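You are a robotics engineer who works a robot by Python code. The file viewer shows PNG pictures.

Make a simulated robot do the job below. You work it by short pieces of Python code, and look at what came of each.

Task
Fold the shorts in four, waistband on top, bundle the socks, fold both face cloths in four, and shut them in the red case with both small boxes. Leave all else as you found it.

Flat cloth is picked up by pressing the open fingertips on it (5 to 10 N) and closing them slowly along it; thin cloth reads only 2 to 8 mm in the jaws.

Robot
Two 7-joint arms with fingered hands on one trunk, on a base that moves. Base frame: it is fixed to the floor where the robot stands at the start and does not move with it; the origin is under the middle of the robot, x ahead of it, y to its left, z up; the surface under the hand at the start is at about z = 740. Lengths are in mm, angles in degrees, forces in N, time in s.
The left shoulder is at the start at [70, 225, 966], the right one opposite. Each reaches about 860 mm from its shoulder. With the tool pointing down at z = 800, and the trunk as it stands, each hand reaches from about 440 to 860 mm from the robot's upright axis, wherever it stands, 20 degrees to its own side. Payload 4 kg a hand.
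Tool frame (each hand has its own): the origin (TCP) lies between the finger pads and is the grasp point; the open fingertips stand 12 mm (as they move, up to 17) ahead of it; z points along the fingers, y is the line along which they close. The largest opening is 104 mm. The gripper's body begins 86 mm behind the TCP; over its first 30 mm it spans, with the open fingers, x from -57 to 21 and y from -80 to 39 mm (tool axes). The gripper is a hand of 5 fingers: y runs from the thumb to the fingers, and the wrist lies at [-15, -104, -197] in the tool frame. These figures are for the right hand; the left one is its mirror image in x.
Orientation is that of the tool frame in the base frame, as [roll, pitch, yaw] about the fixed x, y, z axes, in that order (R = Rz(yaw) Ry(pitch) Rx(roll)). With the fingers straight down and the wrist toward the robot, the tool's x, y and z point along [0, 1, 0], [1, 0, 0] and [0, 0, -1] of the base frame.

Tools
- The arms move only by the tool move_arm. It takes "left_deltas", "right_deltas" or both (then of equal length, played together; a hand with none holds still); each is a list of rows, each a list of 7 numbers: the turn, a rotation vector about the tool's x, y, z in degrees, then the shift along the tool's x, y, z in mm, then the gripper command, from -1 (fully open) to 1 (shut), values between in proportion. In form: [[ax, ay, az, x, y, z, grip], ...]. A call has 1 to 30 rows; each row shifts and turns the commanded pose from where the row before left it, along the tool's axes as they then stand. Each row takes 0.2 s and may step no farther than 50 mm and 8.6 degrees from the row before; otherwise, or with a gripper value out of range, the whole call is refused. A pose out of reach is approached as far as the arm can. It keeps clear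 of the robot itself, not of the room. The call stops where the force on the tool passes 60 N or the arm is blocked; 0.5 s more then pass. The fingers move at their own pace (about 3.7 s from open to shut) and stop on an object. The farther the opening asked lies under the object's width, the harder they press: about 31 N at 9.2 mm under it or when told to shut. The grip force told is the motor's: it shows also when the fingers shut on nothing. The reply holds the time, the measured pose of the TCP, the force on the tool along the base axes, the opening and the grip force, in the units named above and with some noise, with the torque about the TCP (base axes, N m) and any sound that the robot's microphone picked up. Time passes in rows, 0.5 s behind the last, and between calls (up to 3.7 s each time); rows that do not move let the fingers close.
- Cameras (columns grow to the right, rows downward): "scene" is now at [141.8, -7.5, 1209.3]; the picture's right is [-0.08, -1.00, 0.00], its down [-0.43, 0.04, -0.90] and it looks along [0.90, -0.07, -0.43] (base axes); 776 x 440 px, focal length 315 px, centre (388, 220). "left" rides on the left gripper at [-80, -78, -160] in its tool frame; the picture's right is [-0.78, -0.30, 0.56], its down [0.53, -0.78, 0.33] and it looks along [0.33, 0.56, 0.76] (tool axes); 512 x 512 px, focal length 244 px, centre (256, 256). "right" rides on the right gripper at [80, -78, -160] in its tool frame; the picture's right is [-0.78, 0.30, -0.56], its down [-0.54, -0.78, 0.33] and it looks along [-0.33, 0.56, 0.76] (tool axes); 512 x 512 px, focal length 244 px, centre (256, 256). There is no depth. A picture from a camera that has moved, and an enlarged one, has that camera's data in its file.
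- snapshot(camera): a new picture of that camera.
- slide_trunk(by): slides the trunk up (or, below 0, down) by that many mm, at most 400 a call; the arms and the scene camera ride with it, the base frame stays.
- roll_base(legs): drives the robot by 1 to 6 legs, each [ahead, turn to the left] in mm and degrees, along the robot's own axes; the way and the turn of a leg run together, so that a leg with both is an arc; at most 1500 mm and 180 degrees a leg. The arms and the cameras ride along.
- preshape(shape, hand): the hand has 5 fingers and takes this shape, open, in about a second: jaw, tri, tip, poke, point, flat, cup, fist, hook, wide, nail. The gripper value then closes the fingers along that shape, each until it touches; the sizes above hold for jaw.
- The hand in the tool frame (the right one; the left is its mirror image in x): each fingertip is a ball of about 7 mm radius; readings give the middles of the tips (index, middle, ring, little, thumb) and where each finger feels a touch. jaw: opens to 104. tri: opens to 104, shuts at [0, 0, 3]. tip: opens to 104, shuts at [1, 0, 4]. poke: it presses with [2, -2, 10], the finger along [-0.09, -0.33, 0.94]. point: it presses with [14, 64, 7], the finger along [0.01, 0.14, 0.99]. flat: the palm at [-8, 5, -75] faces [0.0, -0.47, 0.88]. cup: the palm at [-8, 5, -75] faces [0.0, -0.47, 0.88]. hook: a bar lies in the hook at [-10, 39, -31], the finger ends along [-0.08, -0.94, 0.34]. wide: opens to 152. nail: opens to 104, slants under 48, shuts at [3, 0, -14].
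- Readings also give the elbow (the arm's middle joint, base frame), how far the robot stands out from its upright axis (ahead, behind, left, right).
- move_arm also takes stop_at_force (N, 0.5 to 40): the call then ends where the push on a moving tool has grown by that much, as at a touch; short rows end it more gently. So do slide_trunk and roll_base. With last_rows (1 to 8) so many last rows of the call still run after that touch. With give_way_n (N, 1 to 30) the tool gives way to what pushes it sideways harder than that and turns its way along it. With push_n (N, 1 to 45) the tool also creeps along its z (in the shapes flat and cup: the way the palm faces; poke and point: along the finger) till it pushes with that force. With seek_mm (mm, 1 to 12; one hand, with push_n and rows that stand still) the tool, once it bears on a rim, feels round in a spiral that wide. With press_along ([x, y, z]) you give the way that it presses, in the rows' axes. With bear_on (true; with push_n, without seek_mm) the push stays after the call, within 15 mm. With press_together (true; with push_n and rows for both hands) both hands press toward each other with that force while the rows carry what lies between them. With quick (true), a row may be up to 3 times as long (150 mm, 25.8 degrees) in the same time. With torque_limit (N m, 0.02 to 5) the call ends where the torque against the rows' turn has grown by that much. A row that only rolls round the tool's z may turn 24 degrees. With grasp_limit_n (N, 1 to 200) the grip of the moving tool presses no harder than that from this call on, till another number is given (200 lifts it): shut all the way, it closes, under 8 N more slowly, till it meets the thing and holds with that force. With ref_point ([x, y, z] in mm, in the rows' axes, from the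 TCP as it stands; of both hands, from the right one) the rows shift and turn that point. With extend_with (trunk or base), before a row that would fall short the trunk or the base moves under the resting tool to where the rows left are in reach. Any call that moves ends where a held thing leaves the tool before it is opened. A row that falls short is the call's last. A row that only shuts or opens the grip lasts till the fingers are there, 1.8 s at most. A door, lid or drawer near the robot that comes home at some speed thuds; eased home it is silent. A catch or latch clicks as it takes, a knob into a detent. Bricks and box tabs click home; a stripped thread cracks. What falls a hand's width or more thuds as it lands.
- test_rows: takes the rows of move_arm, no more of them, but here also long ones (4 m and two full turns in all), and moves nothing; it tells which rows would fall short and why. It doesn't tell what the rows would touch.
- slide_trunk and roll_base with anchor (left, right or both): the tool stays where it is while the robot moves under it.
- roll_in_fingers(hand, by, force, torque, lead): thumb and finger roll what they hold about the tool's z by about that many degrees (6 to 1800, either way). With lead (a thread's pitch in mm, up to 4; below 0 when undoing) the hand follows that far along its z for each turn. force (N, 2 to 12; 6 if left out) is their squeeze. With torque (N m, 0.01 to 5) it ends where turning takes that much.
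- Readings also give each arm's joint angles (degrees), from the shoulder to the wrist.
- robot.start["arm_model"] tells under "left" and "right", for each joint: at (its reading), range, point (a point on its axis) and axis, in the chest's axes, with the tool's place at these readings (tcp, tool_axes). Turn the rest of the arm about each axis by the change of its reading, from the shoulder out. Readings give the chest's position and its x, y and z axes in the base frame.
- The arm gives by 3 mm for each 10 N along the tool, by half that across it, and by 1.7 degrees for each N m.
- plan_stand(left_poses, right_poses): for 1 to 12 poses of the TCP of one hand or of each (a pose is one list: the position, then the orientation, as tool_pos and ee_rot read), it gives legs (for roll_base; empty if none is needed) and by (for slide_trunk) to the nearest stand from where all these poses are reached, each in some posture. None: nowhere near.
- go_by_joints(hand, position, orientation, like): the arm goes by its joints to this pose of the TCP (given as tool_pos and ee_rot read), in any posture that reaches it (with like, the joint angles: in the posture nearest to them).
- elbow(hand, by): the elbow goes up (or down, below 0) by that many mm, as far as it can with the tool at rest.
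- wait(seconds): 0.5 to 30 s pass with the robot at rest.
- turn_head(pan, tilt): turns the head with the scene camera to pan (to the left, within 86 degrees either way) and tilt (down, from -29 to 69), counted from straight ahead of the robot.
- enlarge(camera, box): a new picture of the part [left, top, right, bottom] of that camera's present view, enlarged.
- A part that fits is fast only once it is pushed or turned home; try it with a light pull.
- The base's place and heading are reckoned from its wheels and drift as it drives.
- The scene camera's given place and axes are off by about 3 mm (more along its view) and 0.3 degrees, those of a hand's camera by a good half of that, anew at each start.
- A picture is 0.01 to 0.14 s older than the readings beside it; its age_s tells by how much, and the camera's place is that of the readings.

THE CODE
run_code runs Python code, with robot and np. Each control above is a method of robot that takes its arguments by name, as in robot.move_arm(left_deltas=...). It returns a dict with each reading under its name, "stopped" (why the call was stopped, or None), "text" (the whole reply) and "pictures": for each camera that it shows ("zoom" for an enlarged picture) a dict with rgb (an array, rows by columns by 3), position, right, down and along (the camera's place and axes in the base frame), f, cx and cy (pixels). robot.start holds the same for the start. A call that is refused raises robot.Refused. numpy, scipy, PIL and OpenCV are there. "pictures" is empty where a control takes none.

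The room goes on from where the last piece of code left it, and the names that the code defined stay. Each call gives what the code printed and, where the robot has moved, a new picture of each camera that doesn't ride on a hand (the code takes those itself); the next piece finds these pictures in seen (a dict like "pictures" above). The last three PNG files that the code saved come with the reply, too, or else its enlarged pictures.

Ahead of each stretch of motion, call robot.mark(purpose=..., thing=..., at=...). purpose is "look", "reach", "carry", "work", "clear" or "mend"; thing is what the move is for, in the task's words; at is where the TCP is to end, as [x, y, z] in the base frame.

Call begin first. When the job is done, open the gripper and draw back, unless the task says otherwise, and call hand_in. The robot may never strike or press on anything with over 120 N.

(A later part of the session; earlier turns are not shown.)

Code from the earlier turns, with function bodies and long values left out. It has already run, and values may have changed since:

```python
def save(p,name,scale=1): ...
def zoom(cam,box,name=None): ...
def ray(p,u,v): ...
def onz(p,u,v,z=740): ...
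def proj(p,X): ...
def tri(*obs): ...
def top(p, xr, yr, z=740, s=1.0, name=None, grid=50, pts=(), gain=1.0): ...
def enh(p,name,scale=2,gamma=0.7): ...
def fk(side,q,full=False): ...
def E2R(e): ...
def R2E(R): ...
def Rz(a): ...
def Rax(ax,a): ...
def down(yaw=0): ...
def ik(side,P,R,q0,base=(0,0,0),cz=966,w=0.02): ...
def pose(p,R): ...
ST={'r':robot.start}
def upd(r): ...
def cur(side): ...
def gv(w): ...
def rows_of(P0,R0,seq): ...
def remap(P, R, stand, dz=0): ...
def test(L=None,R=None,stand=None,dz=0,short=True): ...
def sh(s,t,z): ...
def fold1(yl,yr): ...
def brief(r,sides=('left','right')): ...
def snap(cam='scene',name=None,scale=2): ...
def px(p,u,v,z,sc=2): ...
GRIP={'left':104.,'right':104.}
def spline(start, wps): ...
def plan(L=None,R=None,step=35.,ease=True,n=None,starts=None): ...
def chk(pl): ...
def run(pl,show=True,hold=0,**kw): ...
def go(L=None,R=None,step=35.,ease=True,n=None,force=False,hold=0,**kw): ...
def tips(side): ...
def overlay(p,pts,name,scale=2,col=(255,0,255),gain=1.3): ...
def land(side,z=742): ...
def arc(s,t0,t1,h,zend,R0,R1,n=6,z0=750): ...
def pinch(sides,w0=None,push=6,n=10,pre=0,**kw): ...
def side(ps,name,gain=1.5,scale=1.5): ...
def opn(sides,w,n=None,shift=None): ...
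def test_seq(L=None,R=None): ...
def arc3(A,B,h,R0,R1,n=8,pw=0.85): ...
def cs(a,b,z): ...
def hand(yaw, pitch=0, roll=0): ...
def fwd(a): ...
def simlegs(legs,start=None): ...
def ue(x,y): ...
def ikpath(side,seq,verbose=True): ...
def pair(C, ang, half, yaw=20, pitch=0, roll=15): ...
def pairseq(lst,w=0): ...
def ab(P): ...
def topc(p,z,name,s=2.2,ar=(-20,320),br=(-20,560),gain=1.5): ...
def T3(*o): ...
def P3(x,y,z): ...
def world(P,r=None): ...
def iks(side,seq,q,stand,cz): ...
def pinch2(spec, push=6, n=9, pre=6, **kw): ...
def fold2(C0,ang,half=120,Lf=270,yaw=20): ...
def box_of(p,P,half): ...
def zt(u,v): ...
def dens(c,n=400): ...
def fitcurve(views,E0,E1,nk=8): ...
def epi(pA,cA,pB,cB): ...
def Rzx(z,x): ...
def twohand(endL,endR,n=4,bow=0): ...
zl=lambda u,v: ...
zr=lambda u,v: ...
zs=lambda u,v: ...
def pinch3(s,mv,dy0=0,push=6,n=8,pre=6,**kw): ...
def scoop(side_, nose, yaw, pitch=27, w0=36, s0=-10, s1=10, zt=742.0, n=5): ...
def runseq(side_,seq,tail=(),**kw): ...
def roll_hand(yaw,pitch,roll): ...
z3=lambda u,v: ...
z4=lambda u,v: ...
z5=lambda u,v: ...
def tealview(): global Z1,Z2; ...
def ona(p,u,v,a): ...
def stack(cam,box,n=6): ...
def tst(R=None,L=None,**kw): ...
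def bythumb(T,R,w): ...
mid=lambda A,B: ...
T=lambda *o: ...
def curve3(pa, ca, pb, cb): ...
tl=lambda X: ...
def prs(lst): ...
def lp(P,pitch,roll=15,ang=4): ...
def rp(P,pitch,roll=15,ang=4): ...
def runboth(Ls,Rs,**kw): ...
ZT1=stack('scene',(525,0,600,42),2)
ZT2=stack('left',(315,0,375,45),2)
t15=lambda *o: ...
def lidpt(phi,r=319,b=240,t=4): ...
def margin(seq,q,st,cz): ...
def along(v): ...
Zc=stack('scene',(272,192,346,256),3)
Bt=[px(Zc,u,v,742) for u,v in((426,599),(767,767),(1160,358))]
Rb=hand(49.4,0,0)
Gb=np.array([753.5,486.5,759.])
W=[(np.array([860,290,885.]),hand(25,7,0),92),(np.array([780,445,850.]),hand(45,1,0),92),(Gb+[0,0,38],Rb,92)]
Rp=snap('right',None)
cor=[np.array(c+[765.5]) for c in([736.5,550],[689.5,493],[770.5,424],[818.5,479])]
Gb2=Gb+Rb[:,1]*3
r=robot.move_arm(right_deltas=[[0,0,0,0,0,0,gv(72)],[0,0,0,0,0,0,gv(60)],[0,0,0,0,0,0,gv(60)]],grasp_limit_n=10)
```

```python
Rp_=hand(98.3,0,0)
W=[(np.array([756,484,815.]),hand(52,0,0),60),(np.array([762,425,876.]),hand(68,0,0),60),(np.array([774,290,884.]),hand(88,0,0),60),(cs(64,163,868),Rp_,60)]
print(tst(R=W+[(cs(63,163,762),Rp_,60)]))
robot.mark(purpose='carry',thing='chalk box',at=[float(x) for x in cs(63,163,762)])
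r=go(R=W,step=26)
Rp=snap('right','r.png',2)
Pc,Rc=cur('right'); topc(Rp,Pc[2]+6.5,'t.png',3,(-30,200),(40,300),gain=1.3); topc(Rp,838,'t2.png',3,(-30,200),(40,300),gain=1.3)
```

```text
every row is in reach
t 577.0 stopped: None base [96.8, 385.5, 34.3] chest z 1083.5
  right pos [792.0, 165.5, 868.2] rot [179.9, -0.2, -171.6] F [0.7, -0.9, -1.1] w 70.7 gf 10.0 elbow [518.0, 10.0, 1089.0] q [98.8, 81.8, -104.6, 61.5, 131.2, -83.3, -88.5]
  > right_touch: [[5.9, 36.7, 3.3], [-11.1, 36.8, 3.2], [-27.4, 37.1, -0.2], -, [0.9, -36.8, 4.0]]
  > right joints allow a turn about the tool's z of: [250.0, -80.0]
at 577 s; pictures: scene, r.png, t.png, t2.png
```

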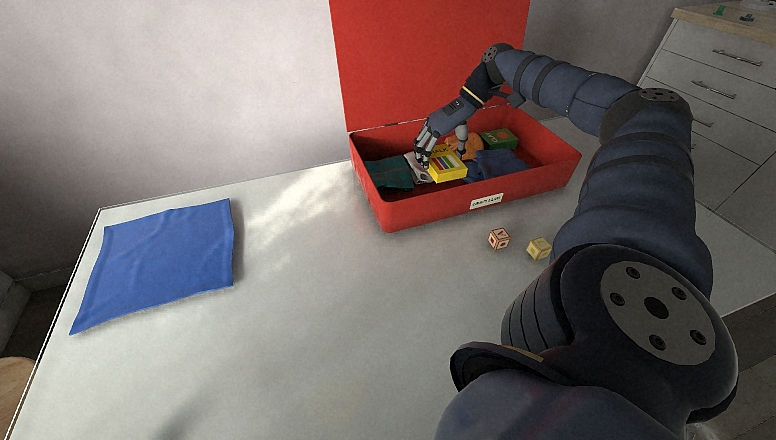

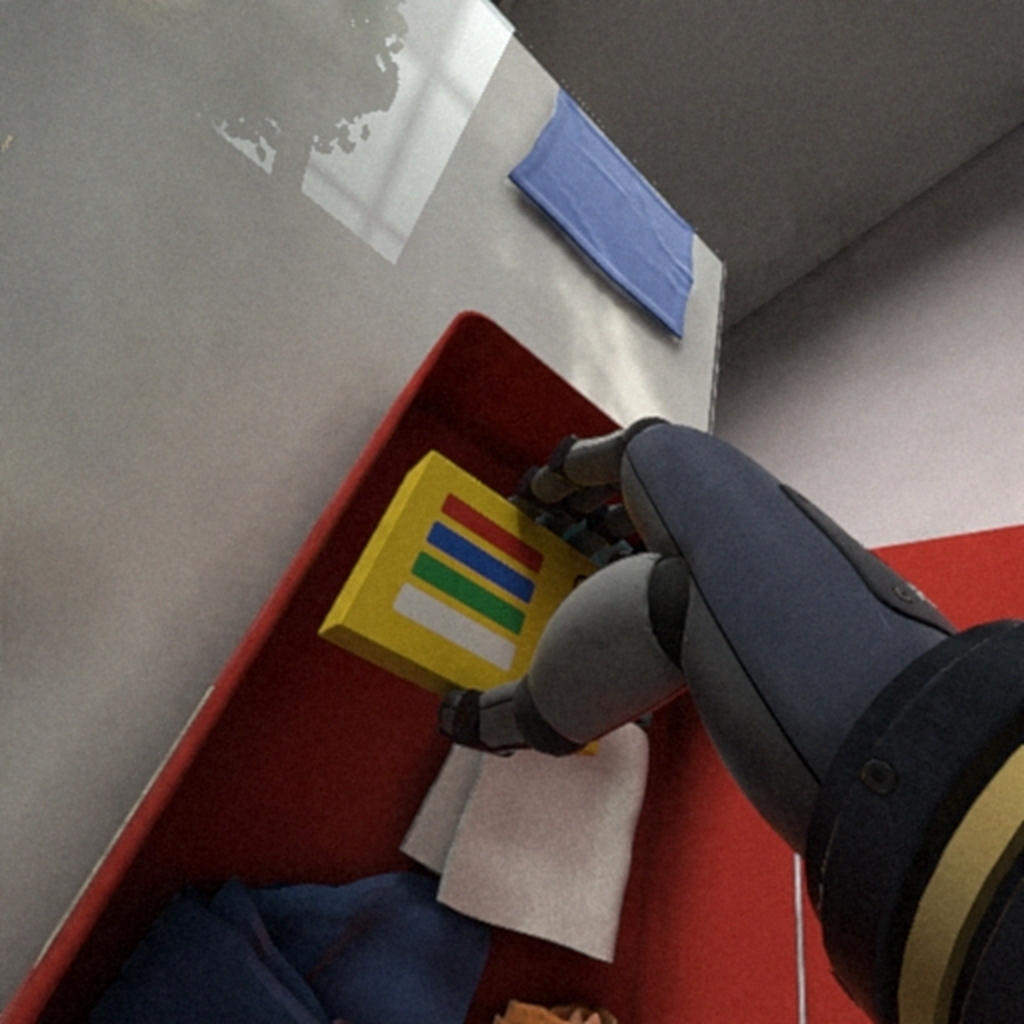

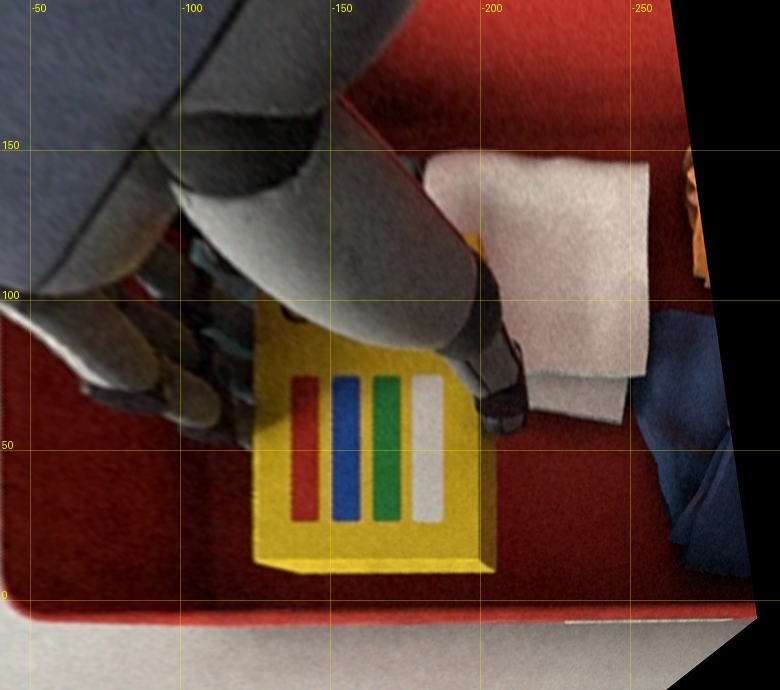

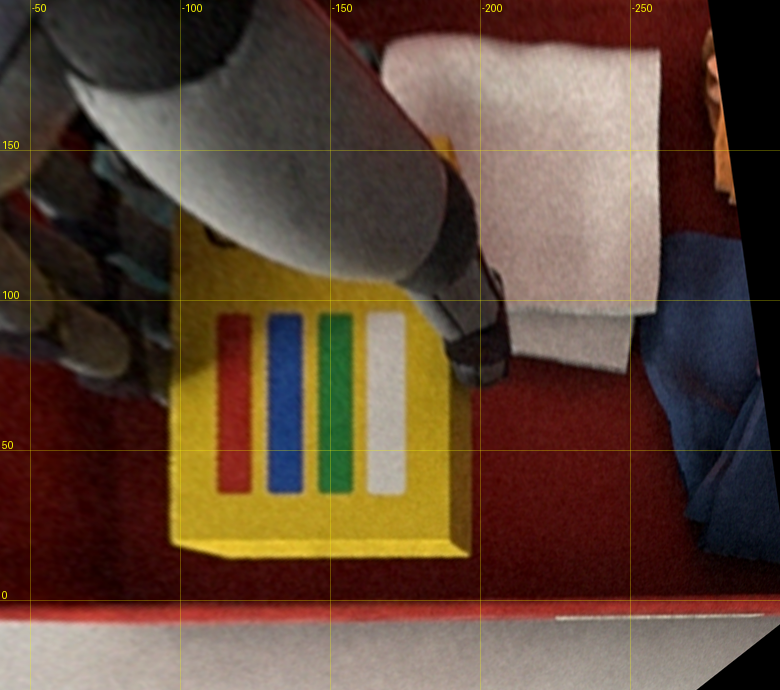

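```python
r=go(R=[(cs(59,163,835),Rp_,60),(cs(58,163,772),Rp_,60)],step=18)
r=go(R=[(cs(58,163,758),Rp_,60)],n=5,ease=False,stop_at_force=5)
print(ab(cur('right')[0]))
Rp=snap('right','r.png',2)
```

```text
t 579.0 stopped: None base [96.8, 385.5, 34.3] chest z 1083.3
  right pos [784.0, 163.6, 772.0] rot [179.9, -0.2, -171.6] F [0.2, -0.7, -1.0] w 70.7 gf 10.0 elbow [525.0, 19.0, 1074.0] q [89.1, 79.6, -112.9, 59.9, 141.7, -71.5, -99.6]
  > right_touch: [[5.9, 37.5, 4.5], [-10.6, 36.9, 3.4], [-27.2, 37.1, 0.5], -, [-0.5, -37.4, 3.0]]
  > right joints allow a turn about the tool's z of: [60.0, -90.0]
t 580.7 stopped: stopped in row 5 (right hand): the force on the tool changed by as much as was asked; the commanded pose now lies on the row's line, as far along as the tool got base [96.8, 385.5, 34.3] chest z 1083.3
  right pos [784.1, 164.6, 762.7] rot [-179.8, 0.3, -171.6] F [0.8, -0.4, 0.6] w 70.5 gf 9.7 elbow [527.0, 20.0, 1072.0] q [87.3, 79.2, -112.6, 59.9, 142.3, -70.0, -100.6]
  > right_touch: [[5.7, 36.7, 3.4], [-10.7, 37.5, 4.3], [-28.5, 37.1, 0.4], -, [-0.1, -37.2, 2.3]]
  > right joints allow a turn about the tool's z of: [60.0, -80.0]
  > stopped in row 5 (right hand): the force on the tool changed by as much as was asked; the commanded pose now lies on the row's line, as far along as the tool got
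[ 58. 163. 763.]
at 581 s; pictures: scene, r.png
```

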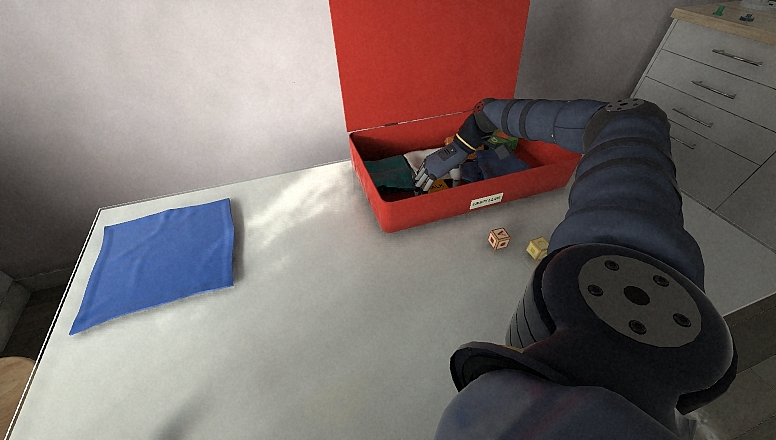

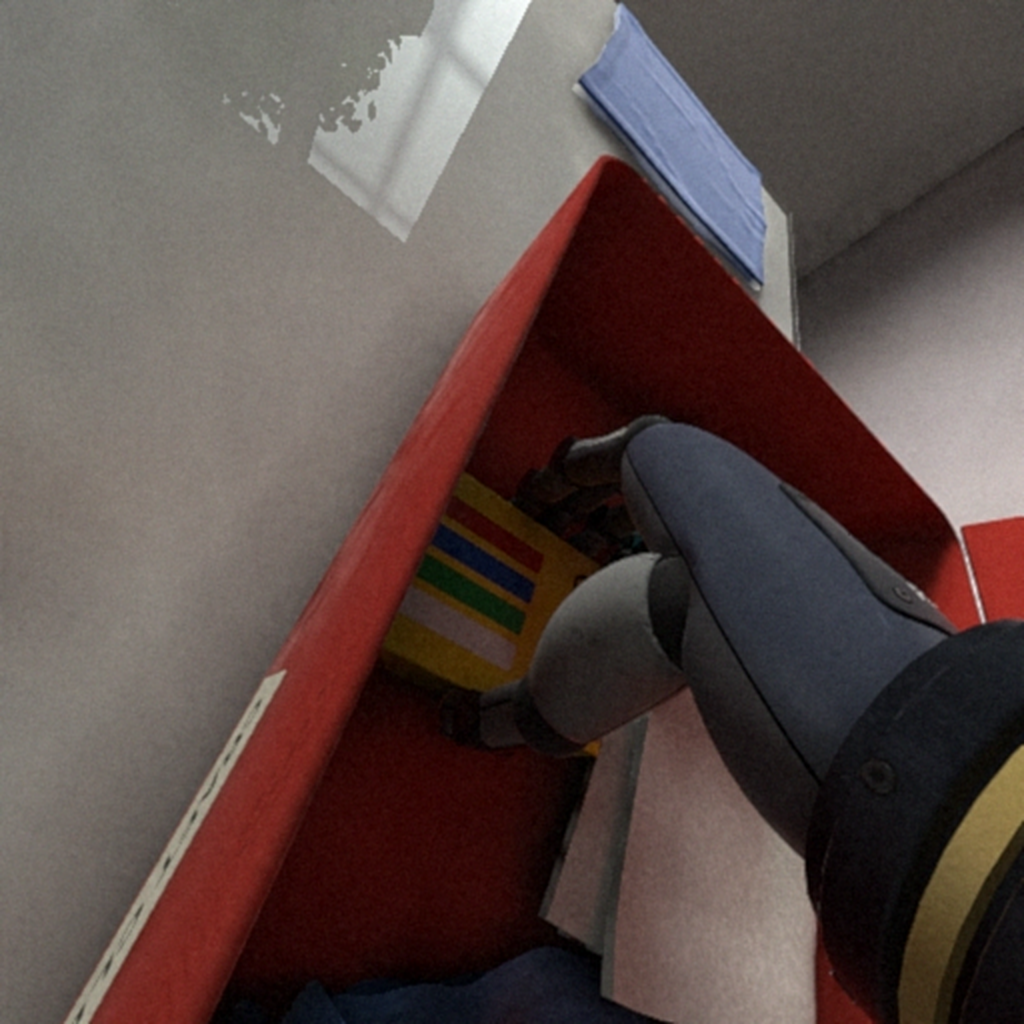

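```python
robot.mark(purpose='clear',thing='chalk box',at=[float(x) for x in cs(60,163,850)])
r=opn(['right'],86,n=1)
W=[(cs(59,163,800),Rp_,86),(cs(66,166,862),hand(88,0,0),86),(cs(92,185,925),hand(48,4,0),70),(cs(120,205,965),hand(12,10,0),60)]
print(tst(R=W))
r=go(R=W,step=30)
robot.mark(purpose='reach',thing='lid of the red case',at=[float(x) for x in lidpt(101)])
r=upd(robot.slide_trunk(by=90)); brief(r,('right',))
Rp=stack('right',(0,130,400,512),3); enh(Rp,'r.png',2,0.6)
Z1=stack('scene',(345,130,585,265),3); enh(Z1,'z1.png',2,0.7)
topc(Z1,762,'t.png',2.4,gain=1.6)
```

```text
every row is in reach
t 586.3 stopped: None base [96.8, 385.5, 34.3] chest z 1081.2
  right pos [851.7, 131.3, 964.6] rot [170.1, -0.2, 102.0] F [0.0, 0.5, -0.5] w 60.1 gf 0.1 elbow [448.0, -45.0, 1077.0] q [102.0, 97.4, -89.9, 92.8, 74.0, -57.5, 20.5]
  > right joints allow a turn about the tool's z of: [160.0, -110.0]
t 587.9 stopped: None base [96.8, 385.5, 34.3] chest z 1173.2
  right pos [851.9, 131.4, 1054.4] rot [170.2, -0.1, 102.0] F [-0.5, -0.7, -0.6] w 60.1 gf 0.0 elbow [448.0, -44.0, 1165.0] q [106.5, 97.5, -94.1, 92.9, 73.6, -57.7, 20.3]
at 588 s; pictures: scene, r.png, z1.png, t.png
```

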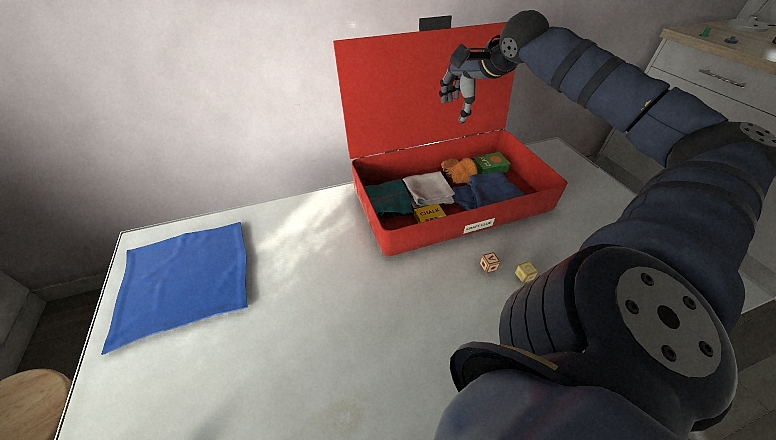

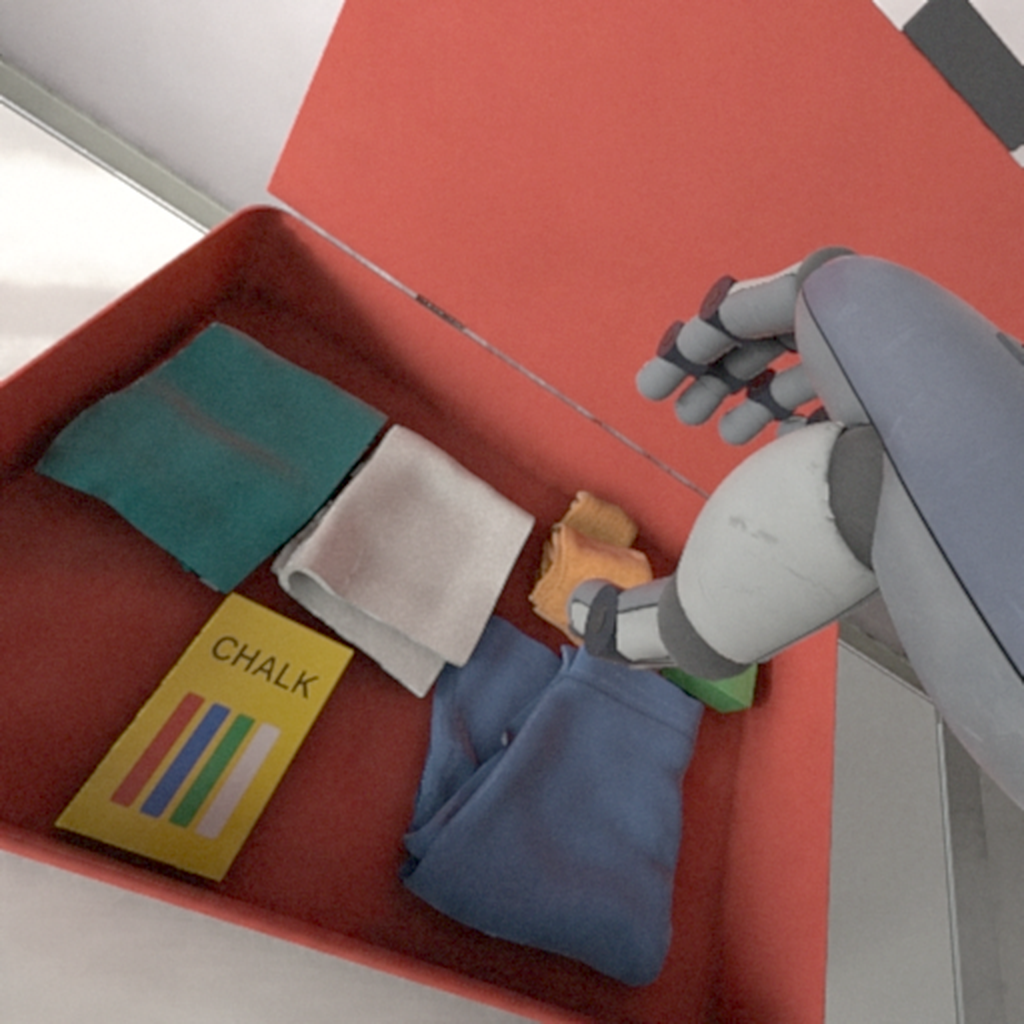

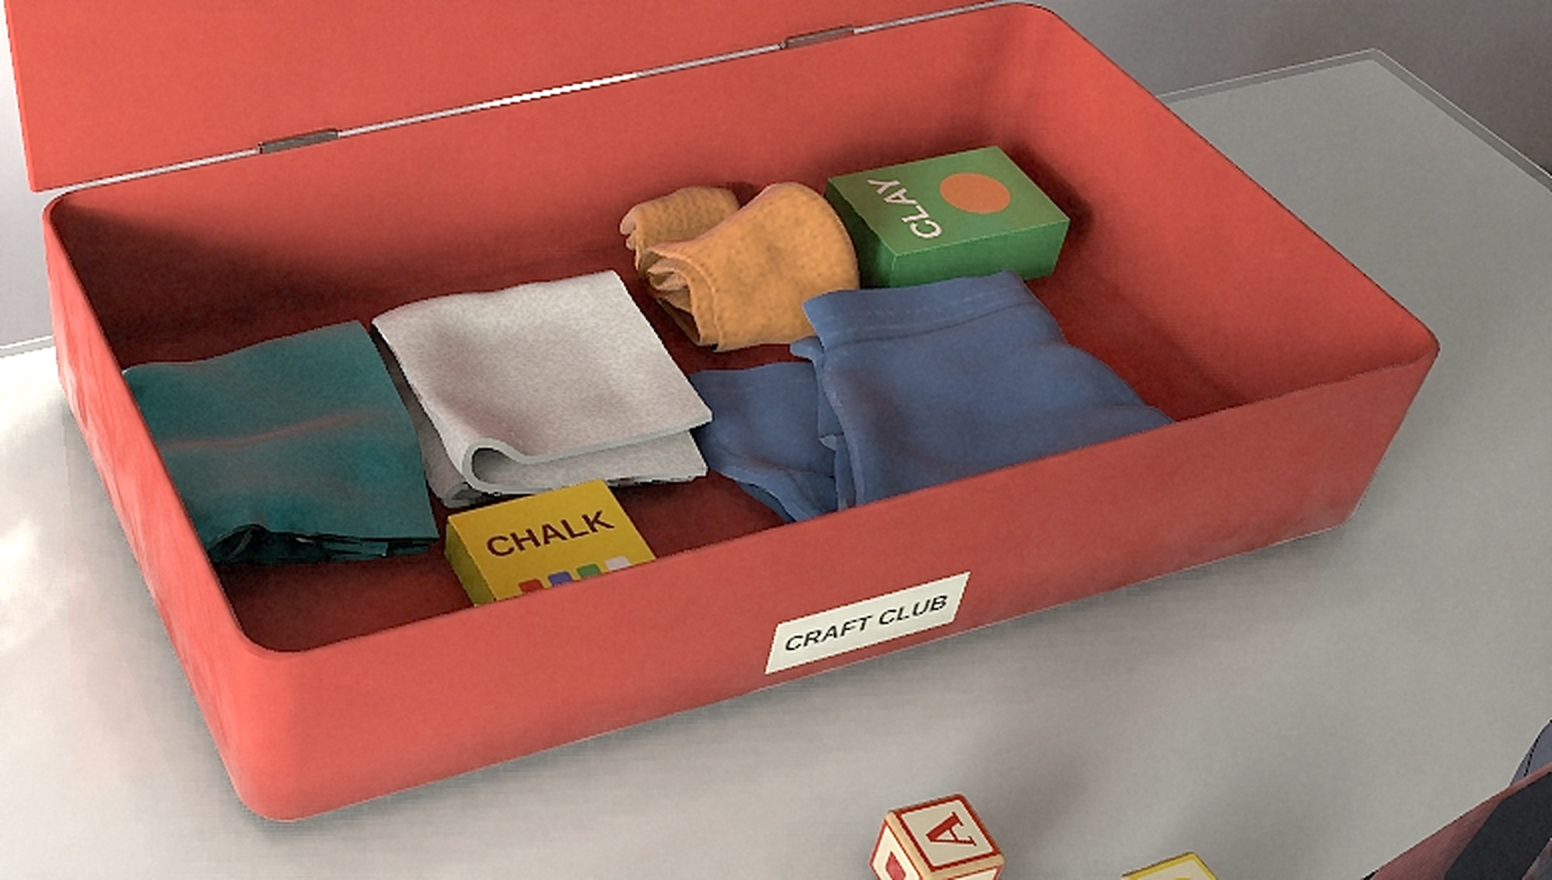

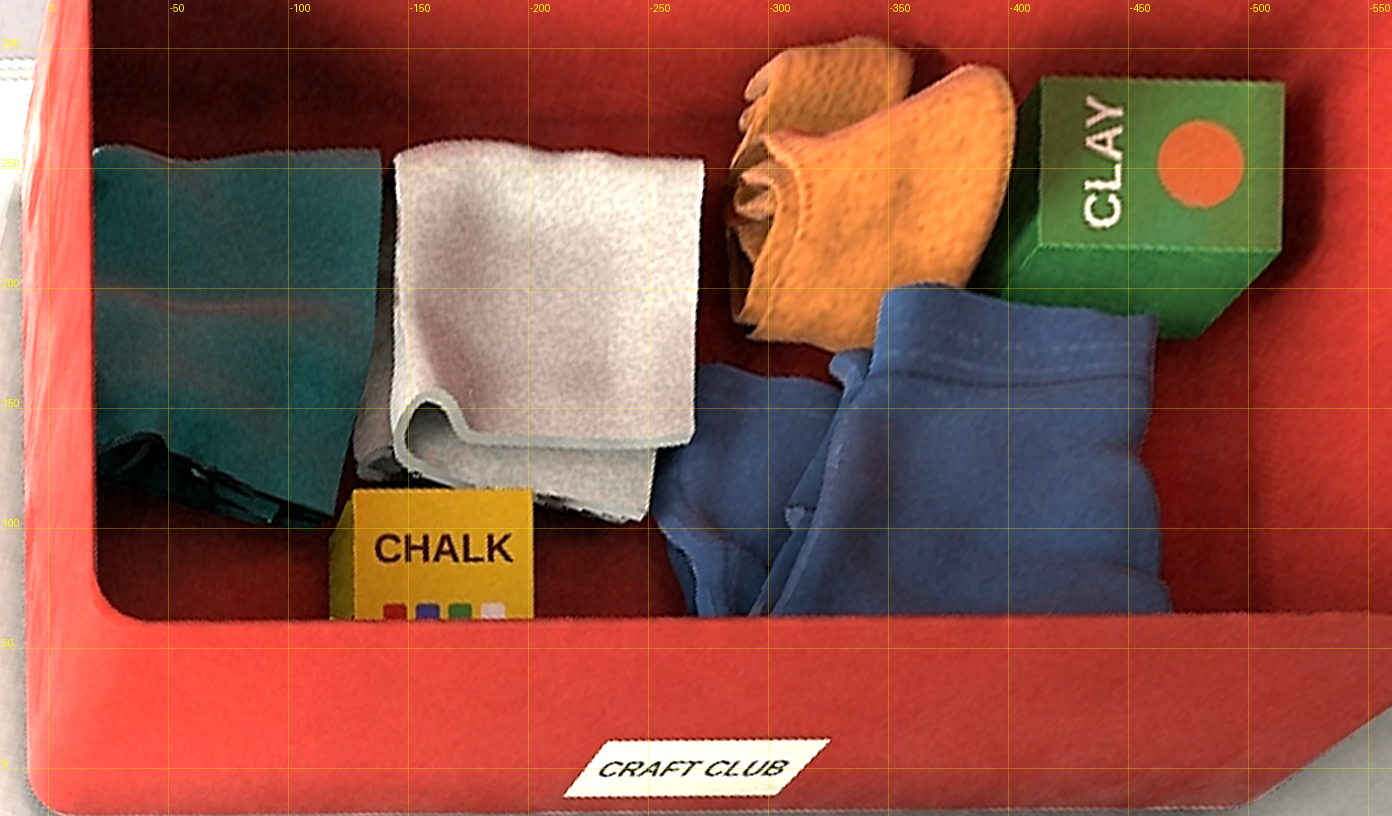

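```python
Ta=stack('scene',(405,5,470,42),2); enh(Ta,'z1.png',1.5,0.5)
Rp=snap('right',None)
Tb=stack('right',(335,95,445,205),2); enh(Tb,'z2.png',1.5,0.5)
save(Rp,'r.png',1.5)
```

```text
at 588 s; pictures: z1.png, z2.png, r.png
```

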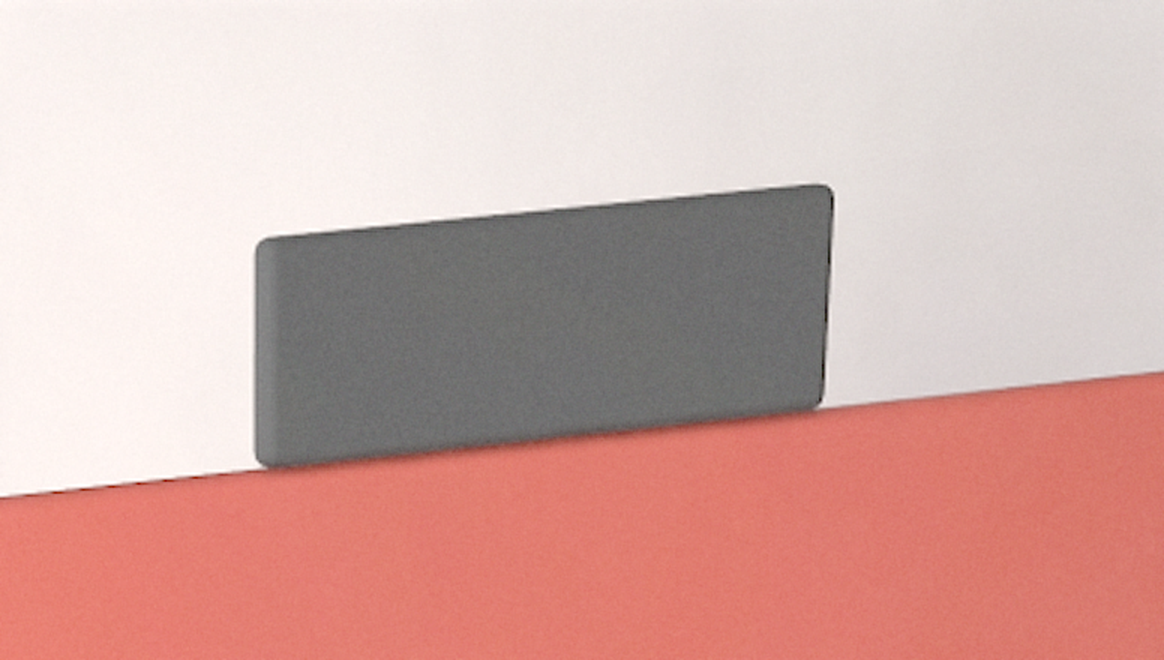

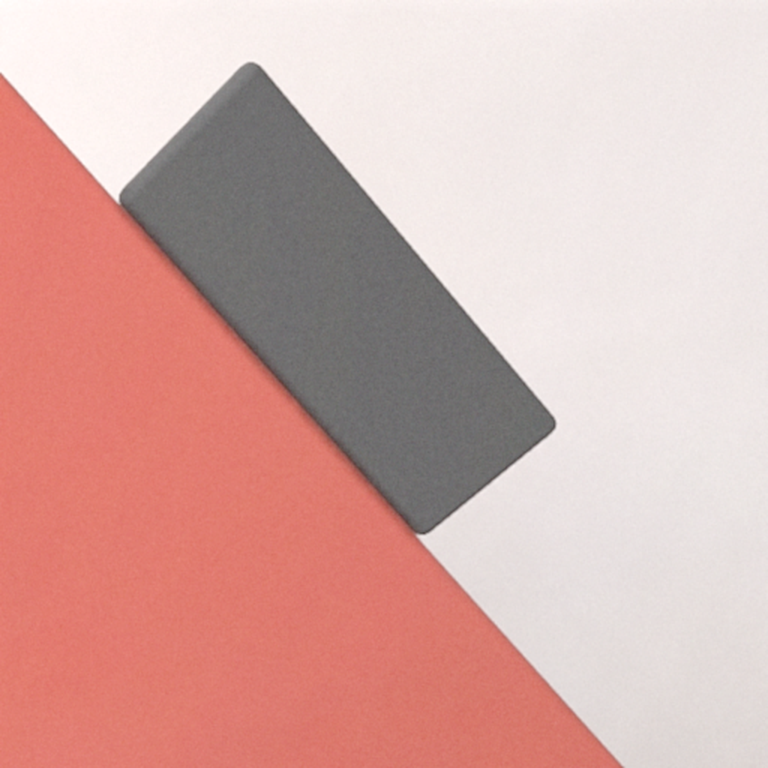

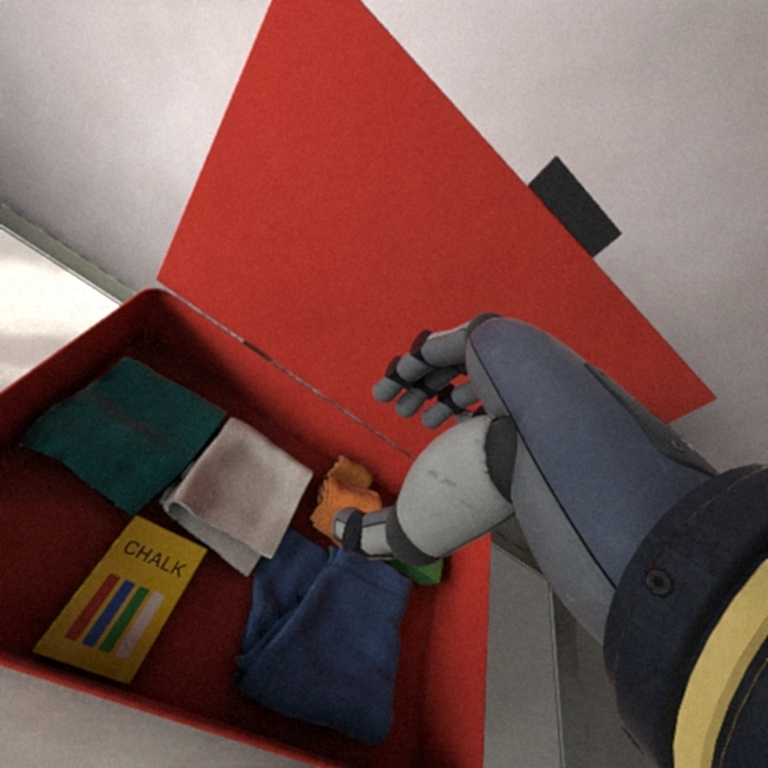

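```python
print('TL',*(lambda x:(ab(x[0]),x[1]))(t15((Ta,274,237),(Tb,257,62),(ZT1,305,121),(ZT2,212,152))),ab(t15((Ta,274,237),(Tb,257,62))[0]))
print('BL',*(lambda x:(ab(x[0]),x[1]))(t15((Ta,273,464),(Tb,126,200),(ZT1,258,341),(ZT2,276,314))),ab(t15((Ta,273,464),(Tb,126,200))[0]))
print('TR',*(lambda x:(ab(x[0]),x[1]))(t15((Ta,835,183),(Tb,559,425),(ZT1,903,116))))
print('BR',*(lambda x:(ab(x[0]),x[1]))(t15((Ta,823,405),(Tb,424,536),(ZT1,833,337),(ZT2,613,84))))
Zh=stack('right',(95,170,215,270),3); enh(Zh,'z2.png',2,0.6)
Zs=stack('scene',(340,140,400,175),3); enh(Zs,'z1.png',1.5,0.6)
```

```text
TL [ 362.  215. 1172.] [2.9, 3.3, 1.8, 2.3] [ 340.  209. 1176.]
BL [ 360.  217. 1145.] [2.9, 4.1, 3.0, 2.8] [ 334.  208. 1151.]
TR [ 337.  290. 1177.] [1.0, 1.1, 0.7]
BR [ 363.  305. 1144.] [3.3, 4.1, 3.1, 3.0]
at 588 s; pictures: z2.png, z1.png
```

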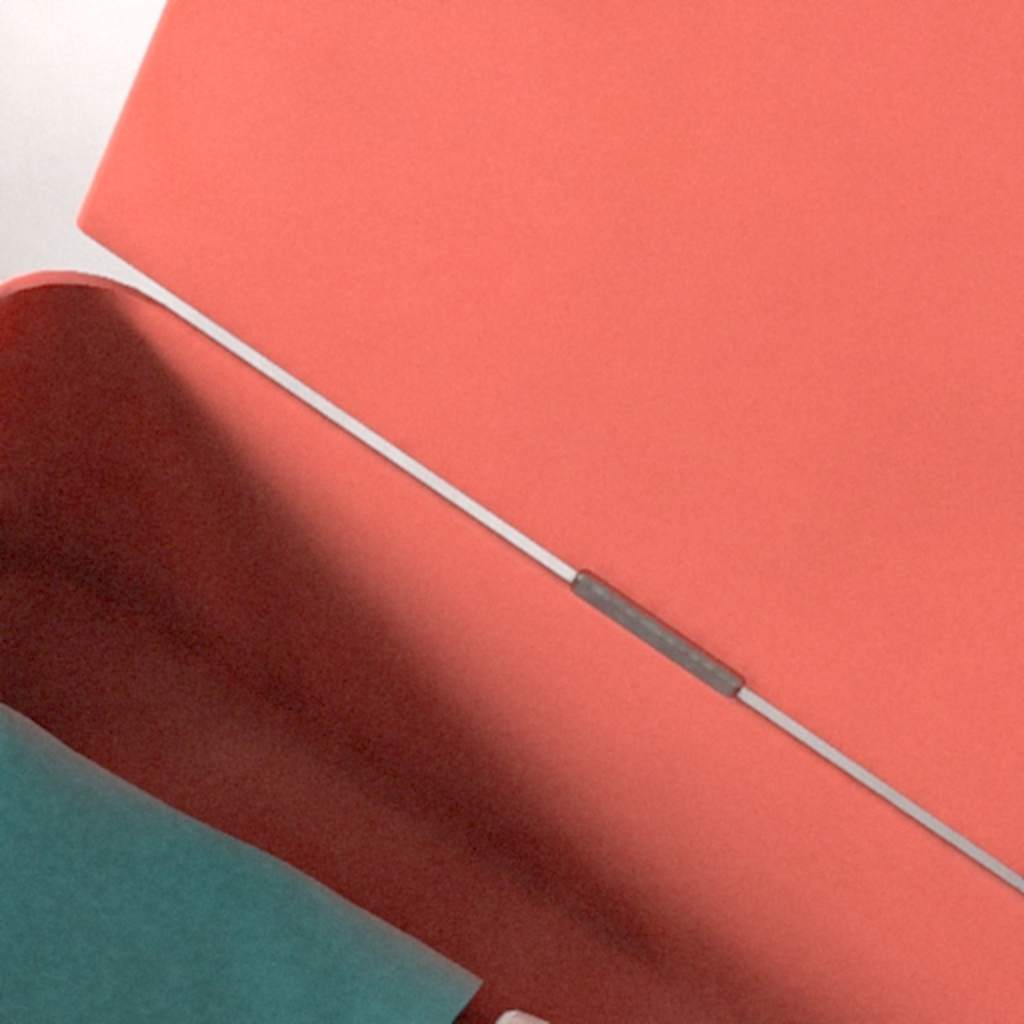

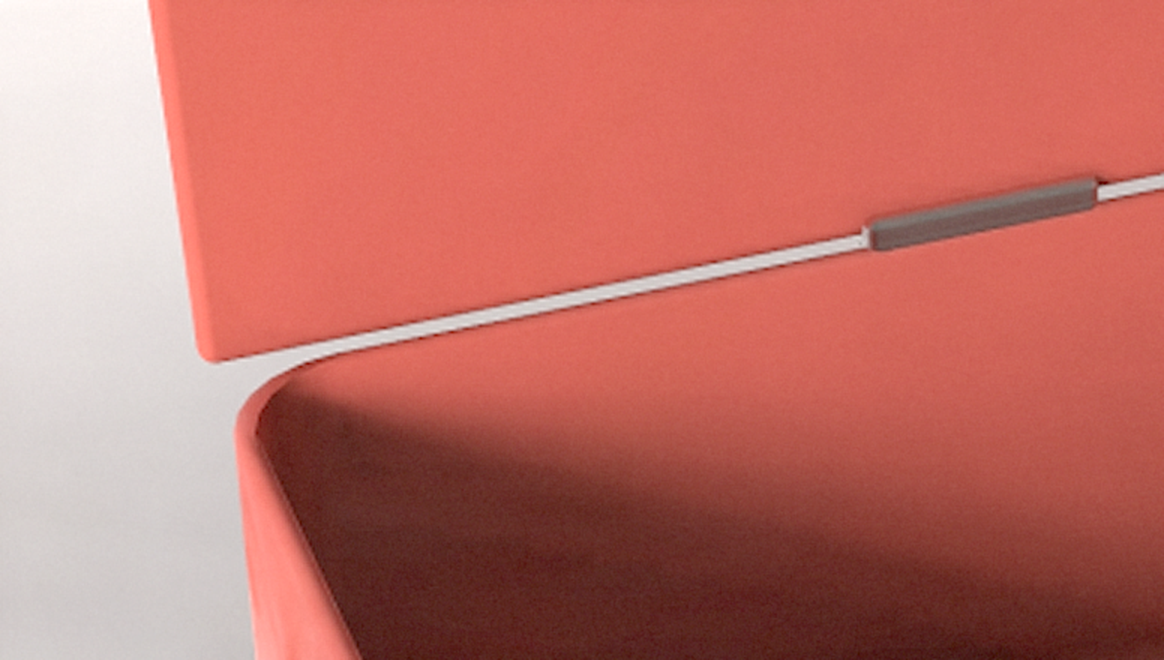

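```python
HA,HZ=303.,840.
def lp_(phi,r,n,b):
    c,s=np.cos(np.radians(phi)),np.sin(np.radians(phi)); return cs(HA-r*c+n*s,b,HZ+r*s+n*c)
def fork(phi,pitch,yaw,rc,b,extra=4,wmin=12):
    m=np.radians(pitch-(90-phi)); D=(22+extra*abs(np.sin(m))+2)/np.cos(m); w=max(wmin,D-14.5); R=hand(yaw,pitch,0)
    return (lp_(phi,rc,4,b)-R[:,2]*3.3,R,float(w))
def lidpath(b,p0,y0,p1,y1,phi0=100.6,phi1=3,n=24):
    out=[]
    for ph in np.linspace(phi0,phi1,n+1):
        f=(phi0-ph)/phi0
        out.append(fork(ph,np.interp(f,[0,.25,.6,1],[p0,p0-5,p1-4,p1]),np.interp(f,[0,.3,1],[y0,8,y1]),np.interp(f,[0,.45,1],[314,318,306]),b))
    return out
st=ST['r']['robot x, y, heading']; qn=np.array(ST['r']['right_joint angles'])
for b,p0,y0,p1,y1 in((274,36,2,36,8),(245,34,2,36,8),(245,34,2,42,8),(274,38,2,42,12)):
    LP=lidpath(b,p0,y0,p1,y1,phi1=0,n=10)
    m,qs=margin(LP,qn,st,1173); print(b,p0,y0,p1,y1,'margin',m,qs[0].round(),qs[-1].round(),[round(x[2]) for x in LP])
    print('   ',tst(R=[(cs(300,b,1190),hand(y0,p0,0),50)]+LP))
```

```text
274 36 2 36 8 margin -19 [ 99.  52. -78.   8.  99. -28. -28.] [ 128.  143. -135.  106.   30.   -8.   27.] [25, 17, 13, 12, 12, 12, 12, 14, 18, 23, 32]
    right hand would fall short: row 2 (row 2: the arm is stretched; short by 6.0 mm and 0.0 degrees; another posture of the arm reaches the last pose; with extend_with the robot looks for a place from which the rows are in reach)
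245 34 2 36 8 margin 1 [ 99.  54. -81.  16.  88. -29. -13.] [ 129.  144. -138.  110.   15.  -12.   41.] [23, 17, 13, 12, 12, 12, 12, 14, 18, 23, 32]
    every row is in reach
245 34 2 42 8 margin 1 [ 99.  54. -81.  16.  88. -29. -13.] [ 128.  144. -141.  108.  -45.   -8.   99.] [23, 17, 13, 12, 12, 12, 12, 13, 15, 20, 26]
    every row is in reach
274 38 2 42 12 margin -7 [ 97.  53. -73.  10.  96. -26. -28.] [ 126.  142. -138.  101.   32.    5.   25.] [26, 18, 14, 12, 12, 12, 12, 13, 15, 20, 26]
    every row is in reach
at 588 s; pictures: scene
```

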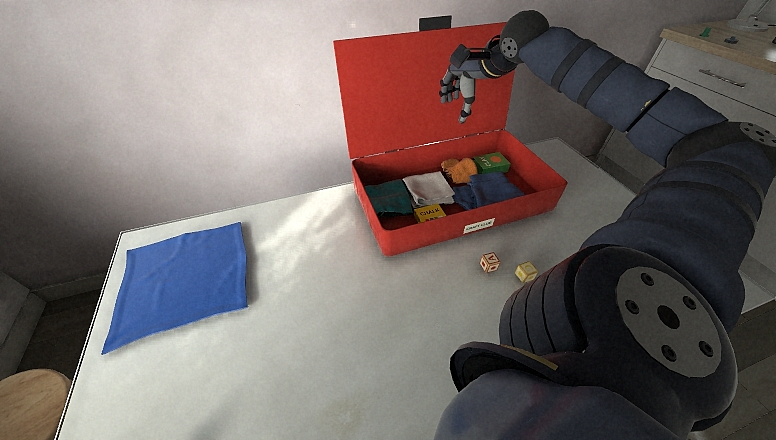

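```python
Rl_=hand(2,36,0)
W=[(cs(220,224,1135),hand(6,24,0),50),(cs(318,238,1176),Rl_,50)]
print(tst(R=W))
robot.mark(purpose='reach',thing='lid of the red case',at=[float(x) for x in lp_(100.6,316,4,238)])
r=go(R=W,step=28)
Tc=stack('right',(170,230,370,430),2)
cor=[cs(360,217,1144),cs(365,216,1171),cs(365,305,1171),cs(360,305,1144)]
overlay(Tc,cor,'z2.png',2,gain=1.4)
```

```text
every row is in reach
t 590.7 stopped: None base [96.8, 385.5, 34.3] chest z 1174.2
  right pos [1051.3, 127.7, 1177.1] rot [144.0, 0.2, 91.9] F [2.0, -1.9, -1.8] w 50.2 gf 0.0 elbow [553.0, 56.0, 1207.0] q [105.2, 71.2, -91.4, 50.8, 64.7, -32.2, 21.1]
  > right joints allow a turn about the tool's z of: [80.0, 0.0]
at 591 s; pictures: scene, z2.png
```

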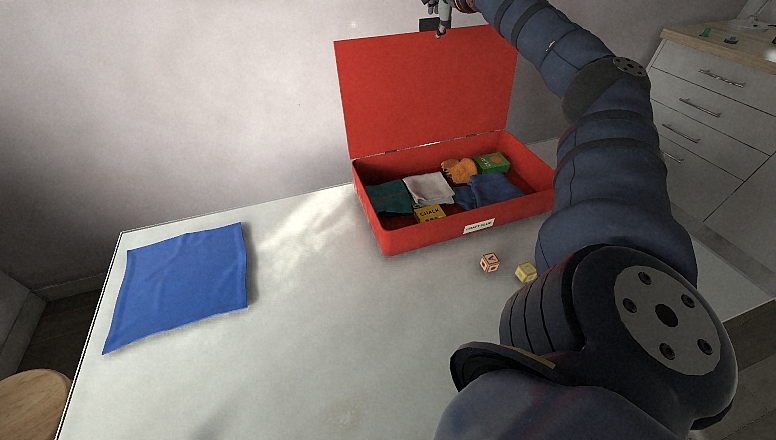

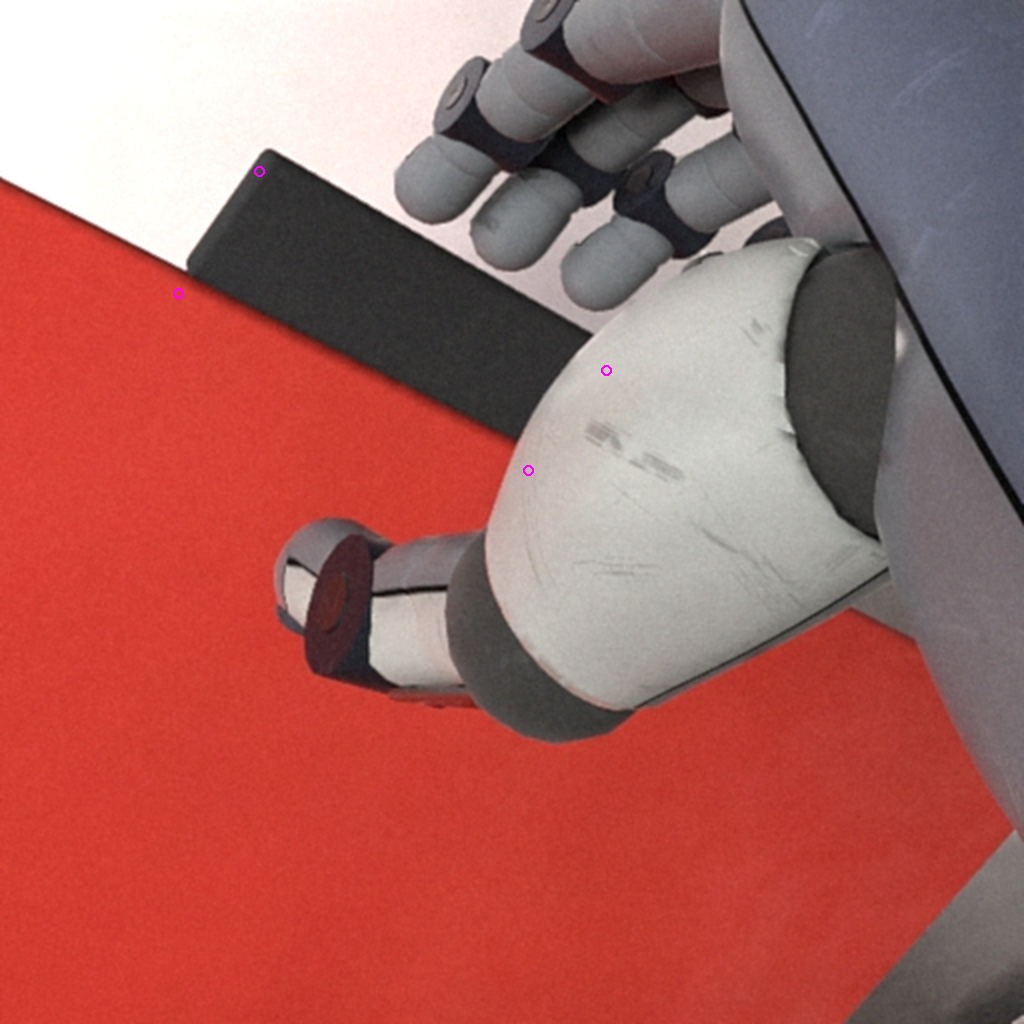

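```python
X1,e1_=tri((Tc,272/2,150/2),(Tb,257/1.5,62/1.5)); X2,e2_=tri((Tc,194/2,272/2),(Tb,126/1.5,200/1.5))
print(ab(X1),e1_,ab(X2),e2_)
X1,e1_=tri((Tc,272/2,150/2),(Tb,257/1.5,62/1.5),(Ta,274/1.5,237/1.5)); X2,e2_=tri((Tc,194/2,272/2),(Tb,126/1.5,200/1.5),(Ta,273/1.5,464/1.5))
print(ab(X1),e1_,ab(X2),e2_)
for X in(X1,X2): q=ab(X); print(np.hypot(q[0]-HA,q[2]-HZ).round(1),np.degrees(np.arctan2(q[2]-HZ,HA-q[0])).round(1))
# hinge from two hand views
Rp2=snap('right','r.png',2)
```

```text
[ 367.  216. 1175.] [0.5, 0.5] [ 361.  216. 1149.] [0.8, 0.8]
[ 362.  215. 1174.] [2.9, 1.5, 4.2] [ 360.  217. 1147.] [2.3, 2.5, 4.4]
339.2 100.0
312.2 100.5
at 591 s; pictures: r.png
```

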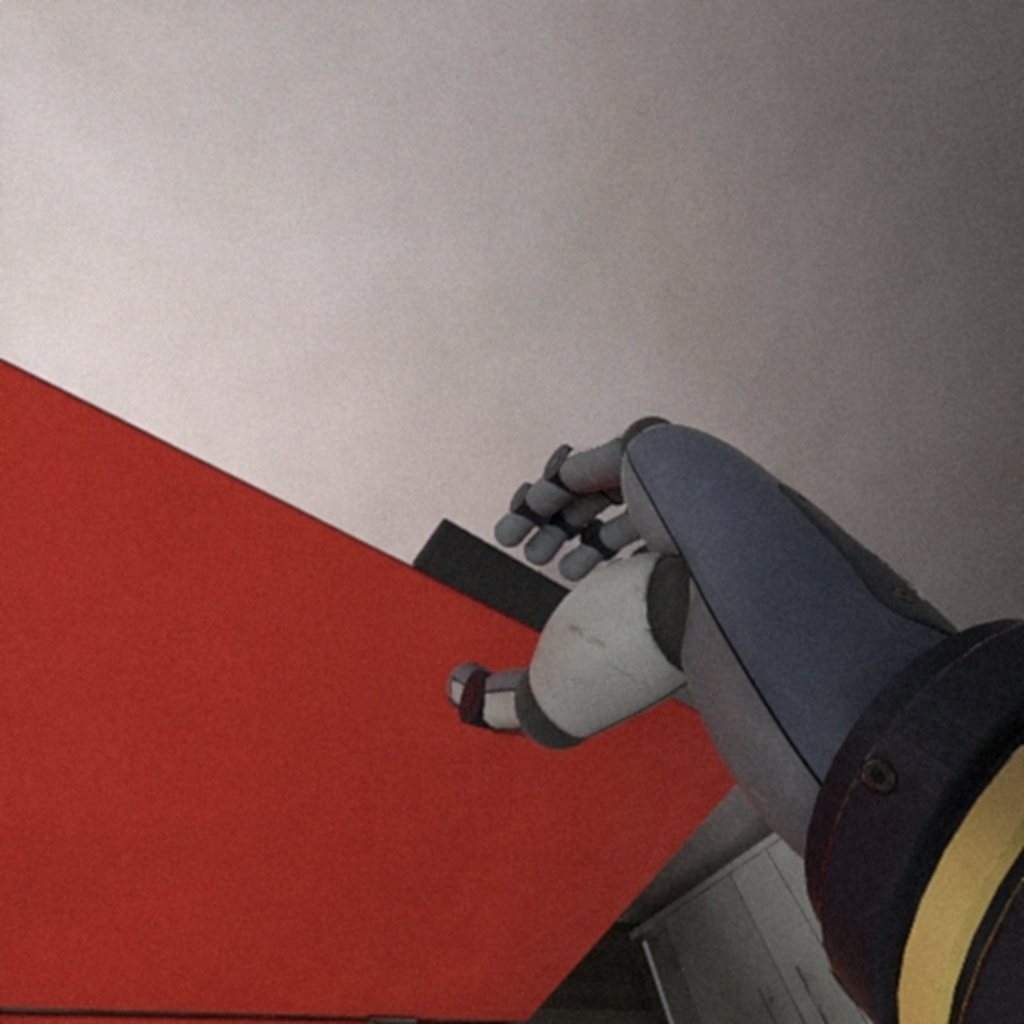

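```python
HA,HZ=303.,842.5
def lidpose(ph,b=238):
    f=(100.6-ph)/100.6
    return fork(ph,np.interp(f,[0,.25,.6,1],[36,31,35,40]),np.interp(f,[0,.2,1],[2,8,8]),np.interp(f,[0,.45,.7,1],[317,323,318,307.5]),b)
seq=[(cs(334,238,1178),Rl_,50),(cs(350,238,1177),Rl_,48),(cs(360,238,1171),Rl_,42),(cs(364,238,1163),Rl_,36),(cs(365,238,1157),Rl_,31),(cs(364,238,1156),Rl_,26)]
arc=[lidpose(ph) for ph in np.linspace(100,3,15)]
print(tst(R=seq+arc))
robot.mark(purpose='reach',thing='lid of the red case',at=[float(x) for x in seq[-1][0]])
r=runseq('right',seq,grasp_limit_n=8); print([ab(t) for t in tips('right')])
Tc=zoom('right',(170,230,370,430),None); enh(Tc,'z2.png',2,0.7)
```

```text
every row is in reach
t 592.5 stopped: None base [96.8, 385.5, 34.3] chest z 1174.2
  right pos [1097.7, 135.3, 1156.0] rot [143.9, -0.3, 92.0] F [1.9, -2.0, -1.1] w 29.4 gf 4.7 elbow [591.0, 133.0, 1206.0] q [98.6, 56.5, -83.9, 22.8, 84.2, -26.4, -4.5]
  > right_touch: [-, -, -, [-43.1, 18.7, -8.3], -]
  > right joints allow a turn about the tool's z of: [0.0, 0.0]
[array([ 382.,  232., 1165.]), array([ 381.,  249., 1167.]), array([ 378.,  266., 1169.]), array([ 371.,  281., 1179.]), array([ 352.,  236., 1145.])]
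at 592 s; pictures: scene, z2.png
```

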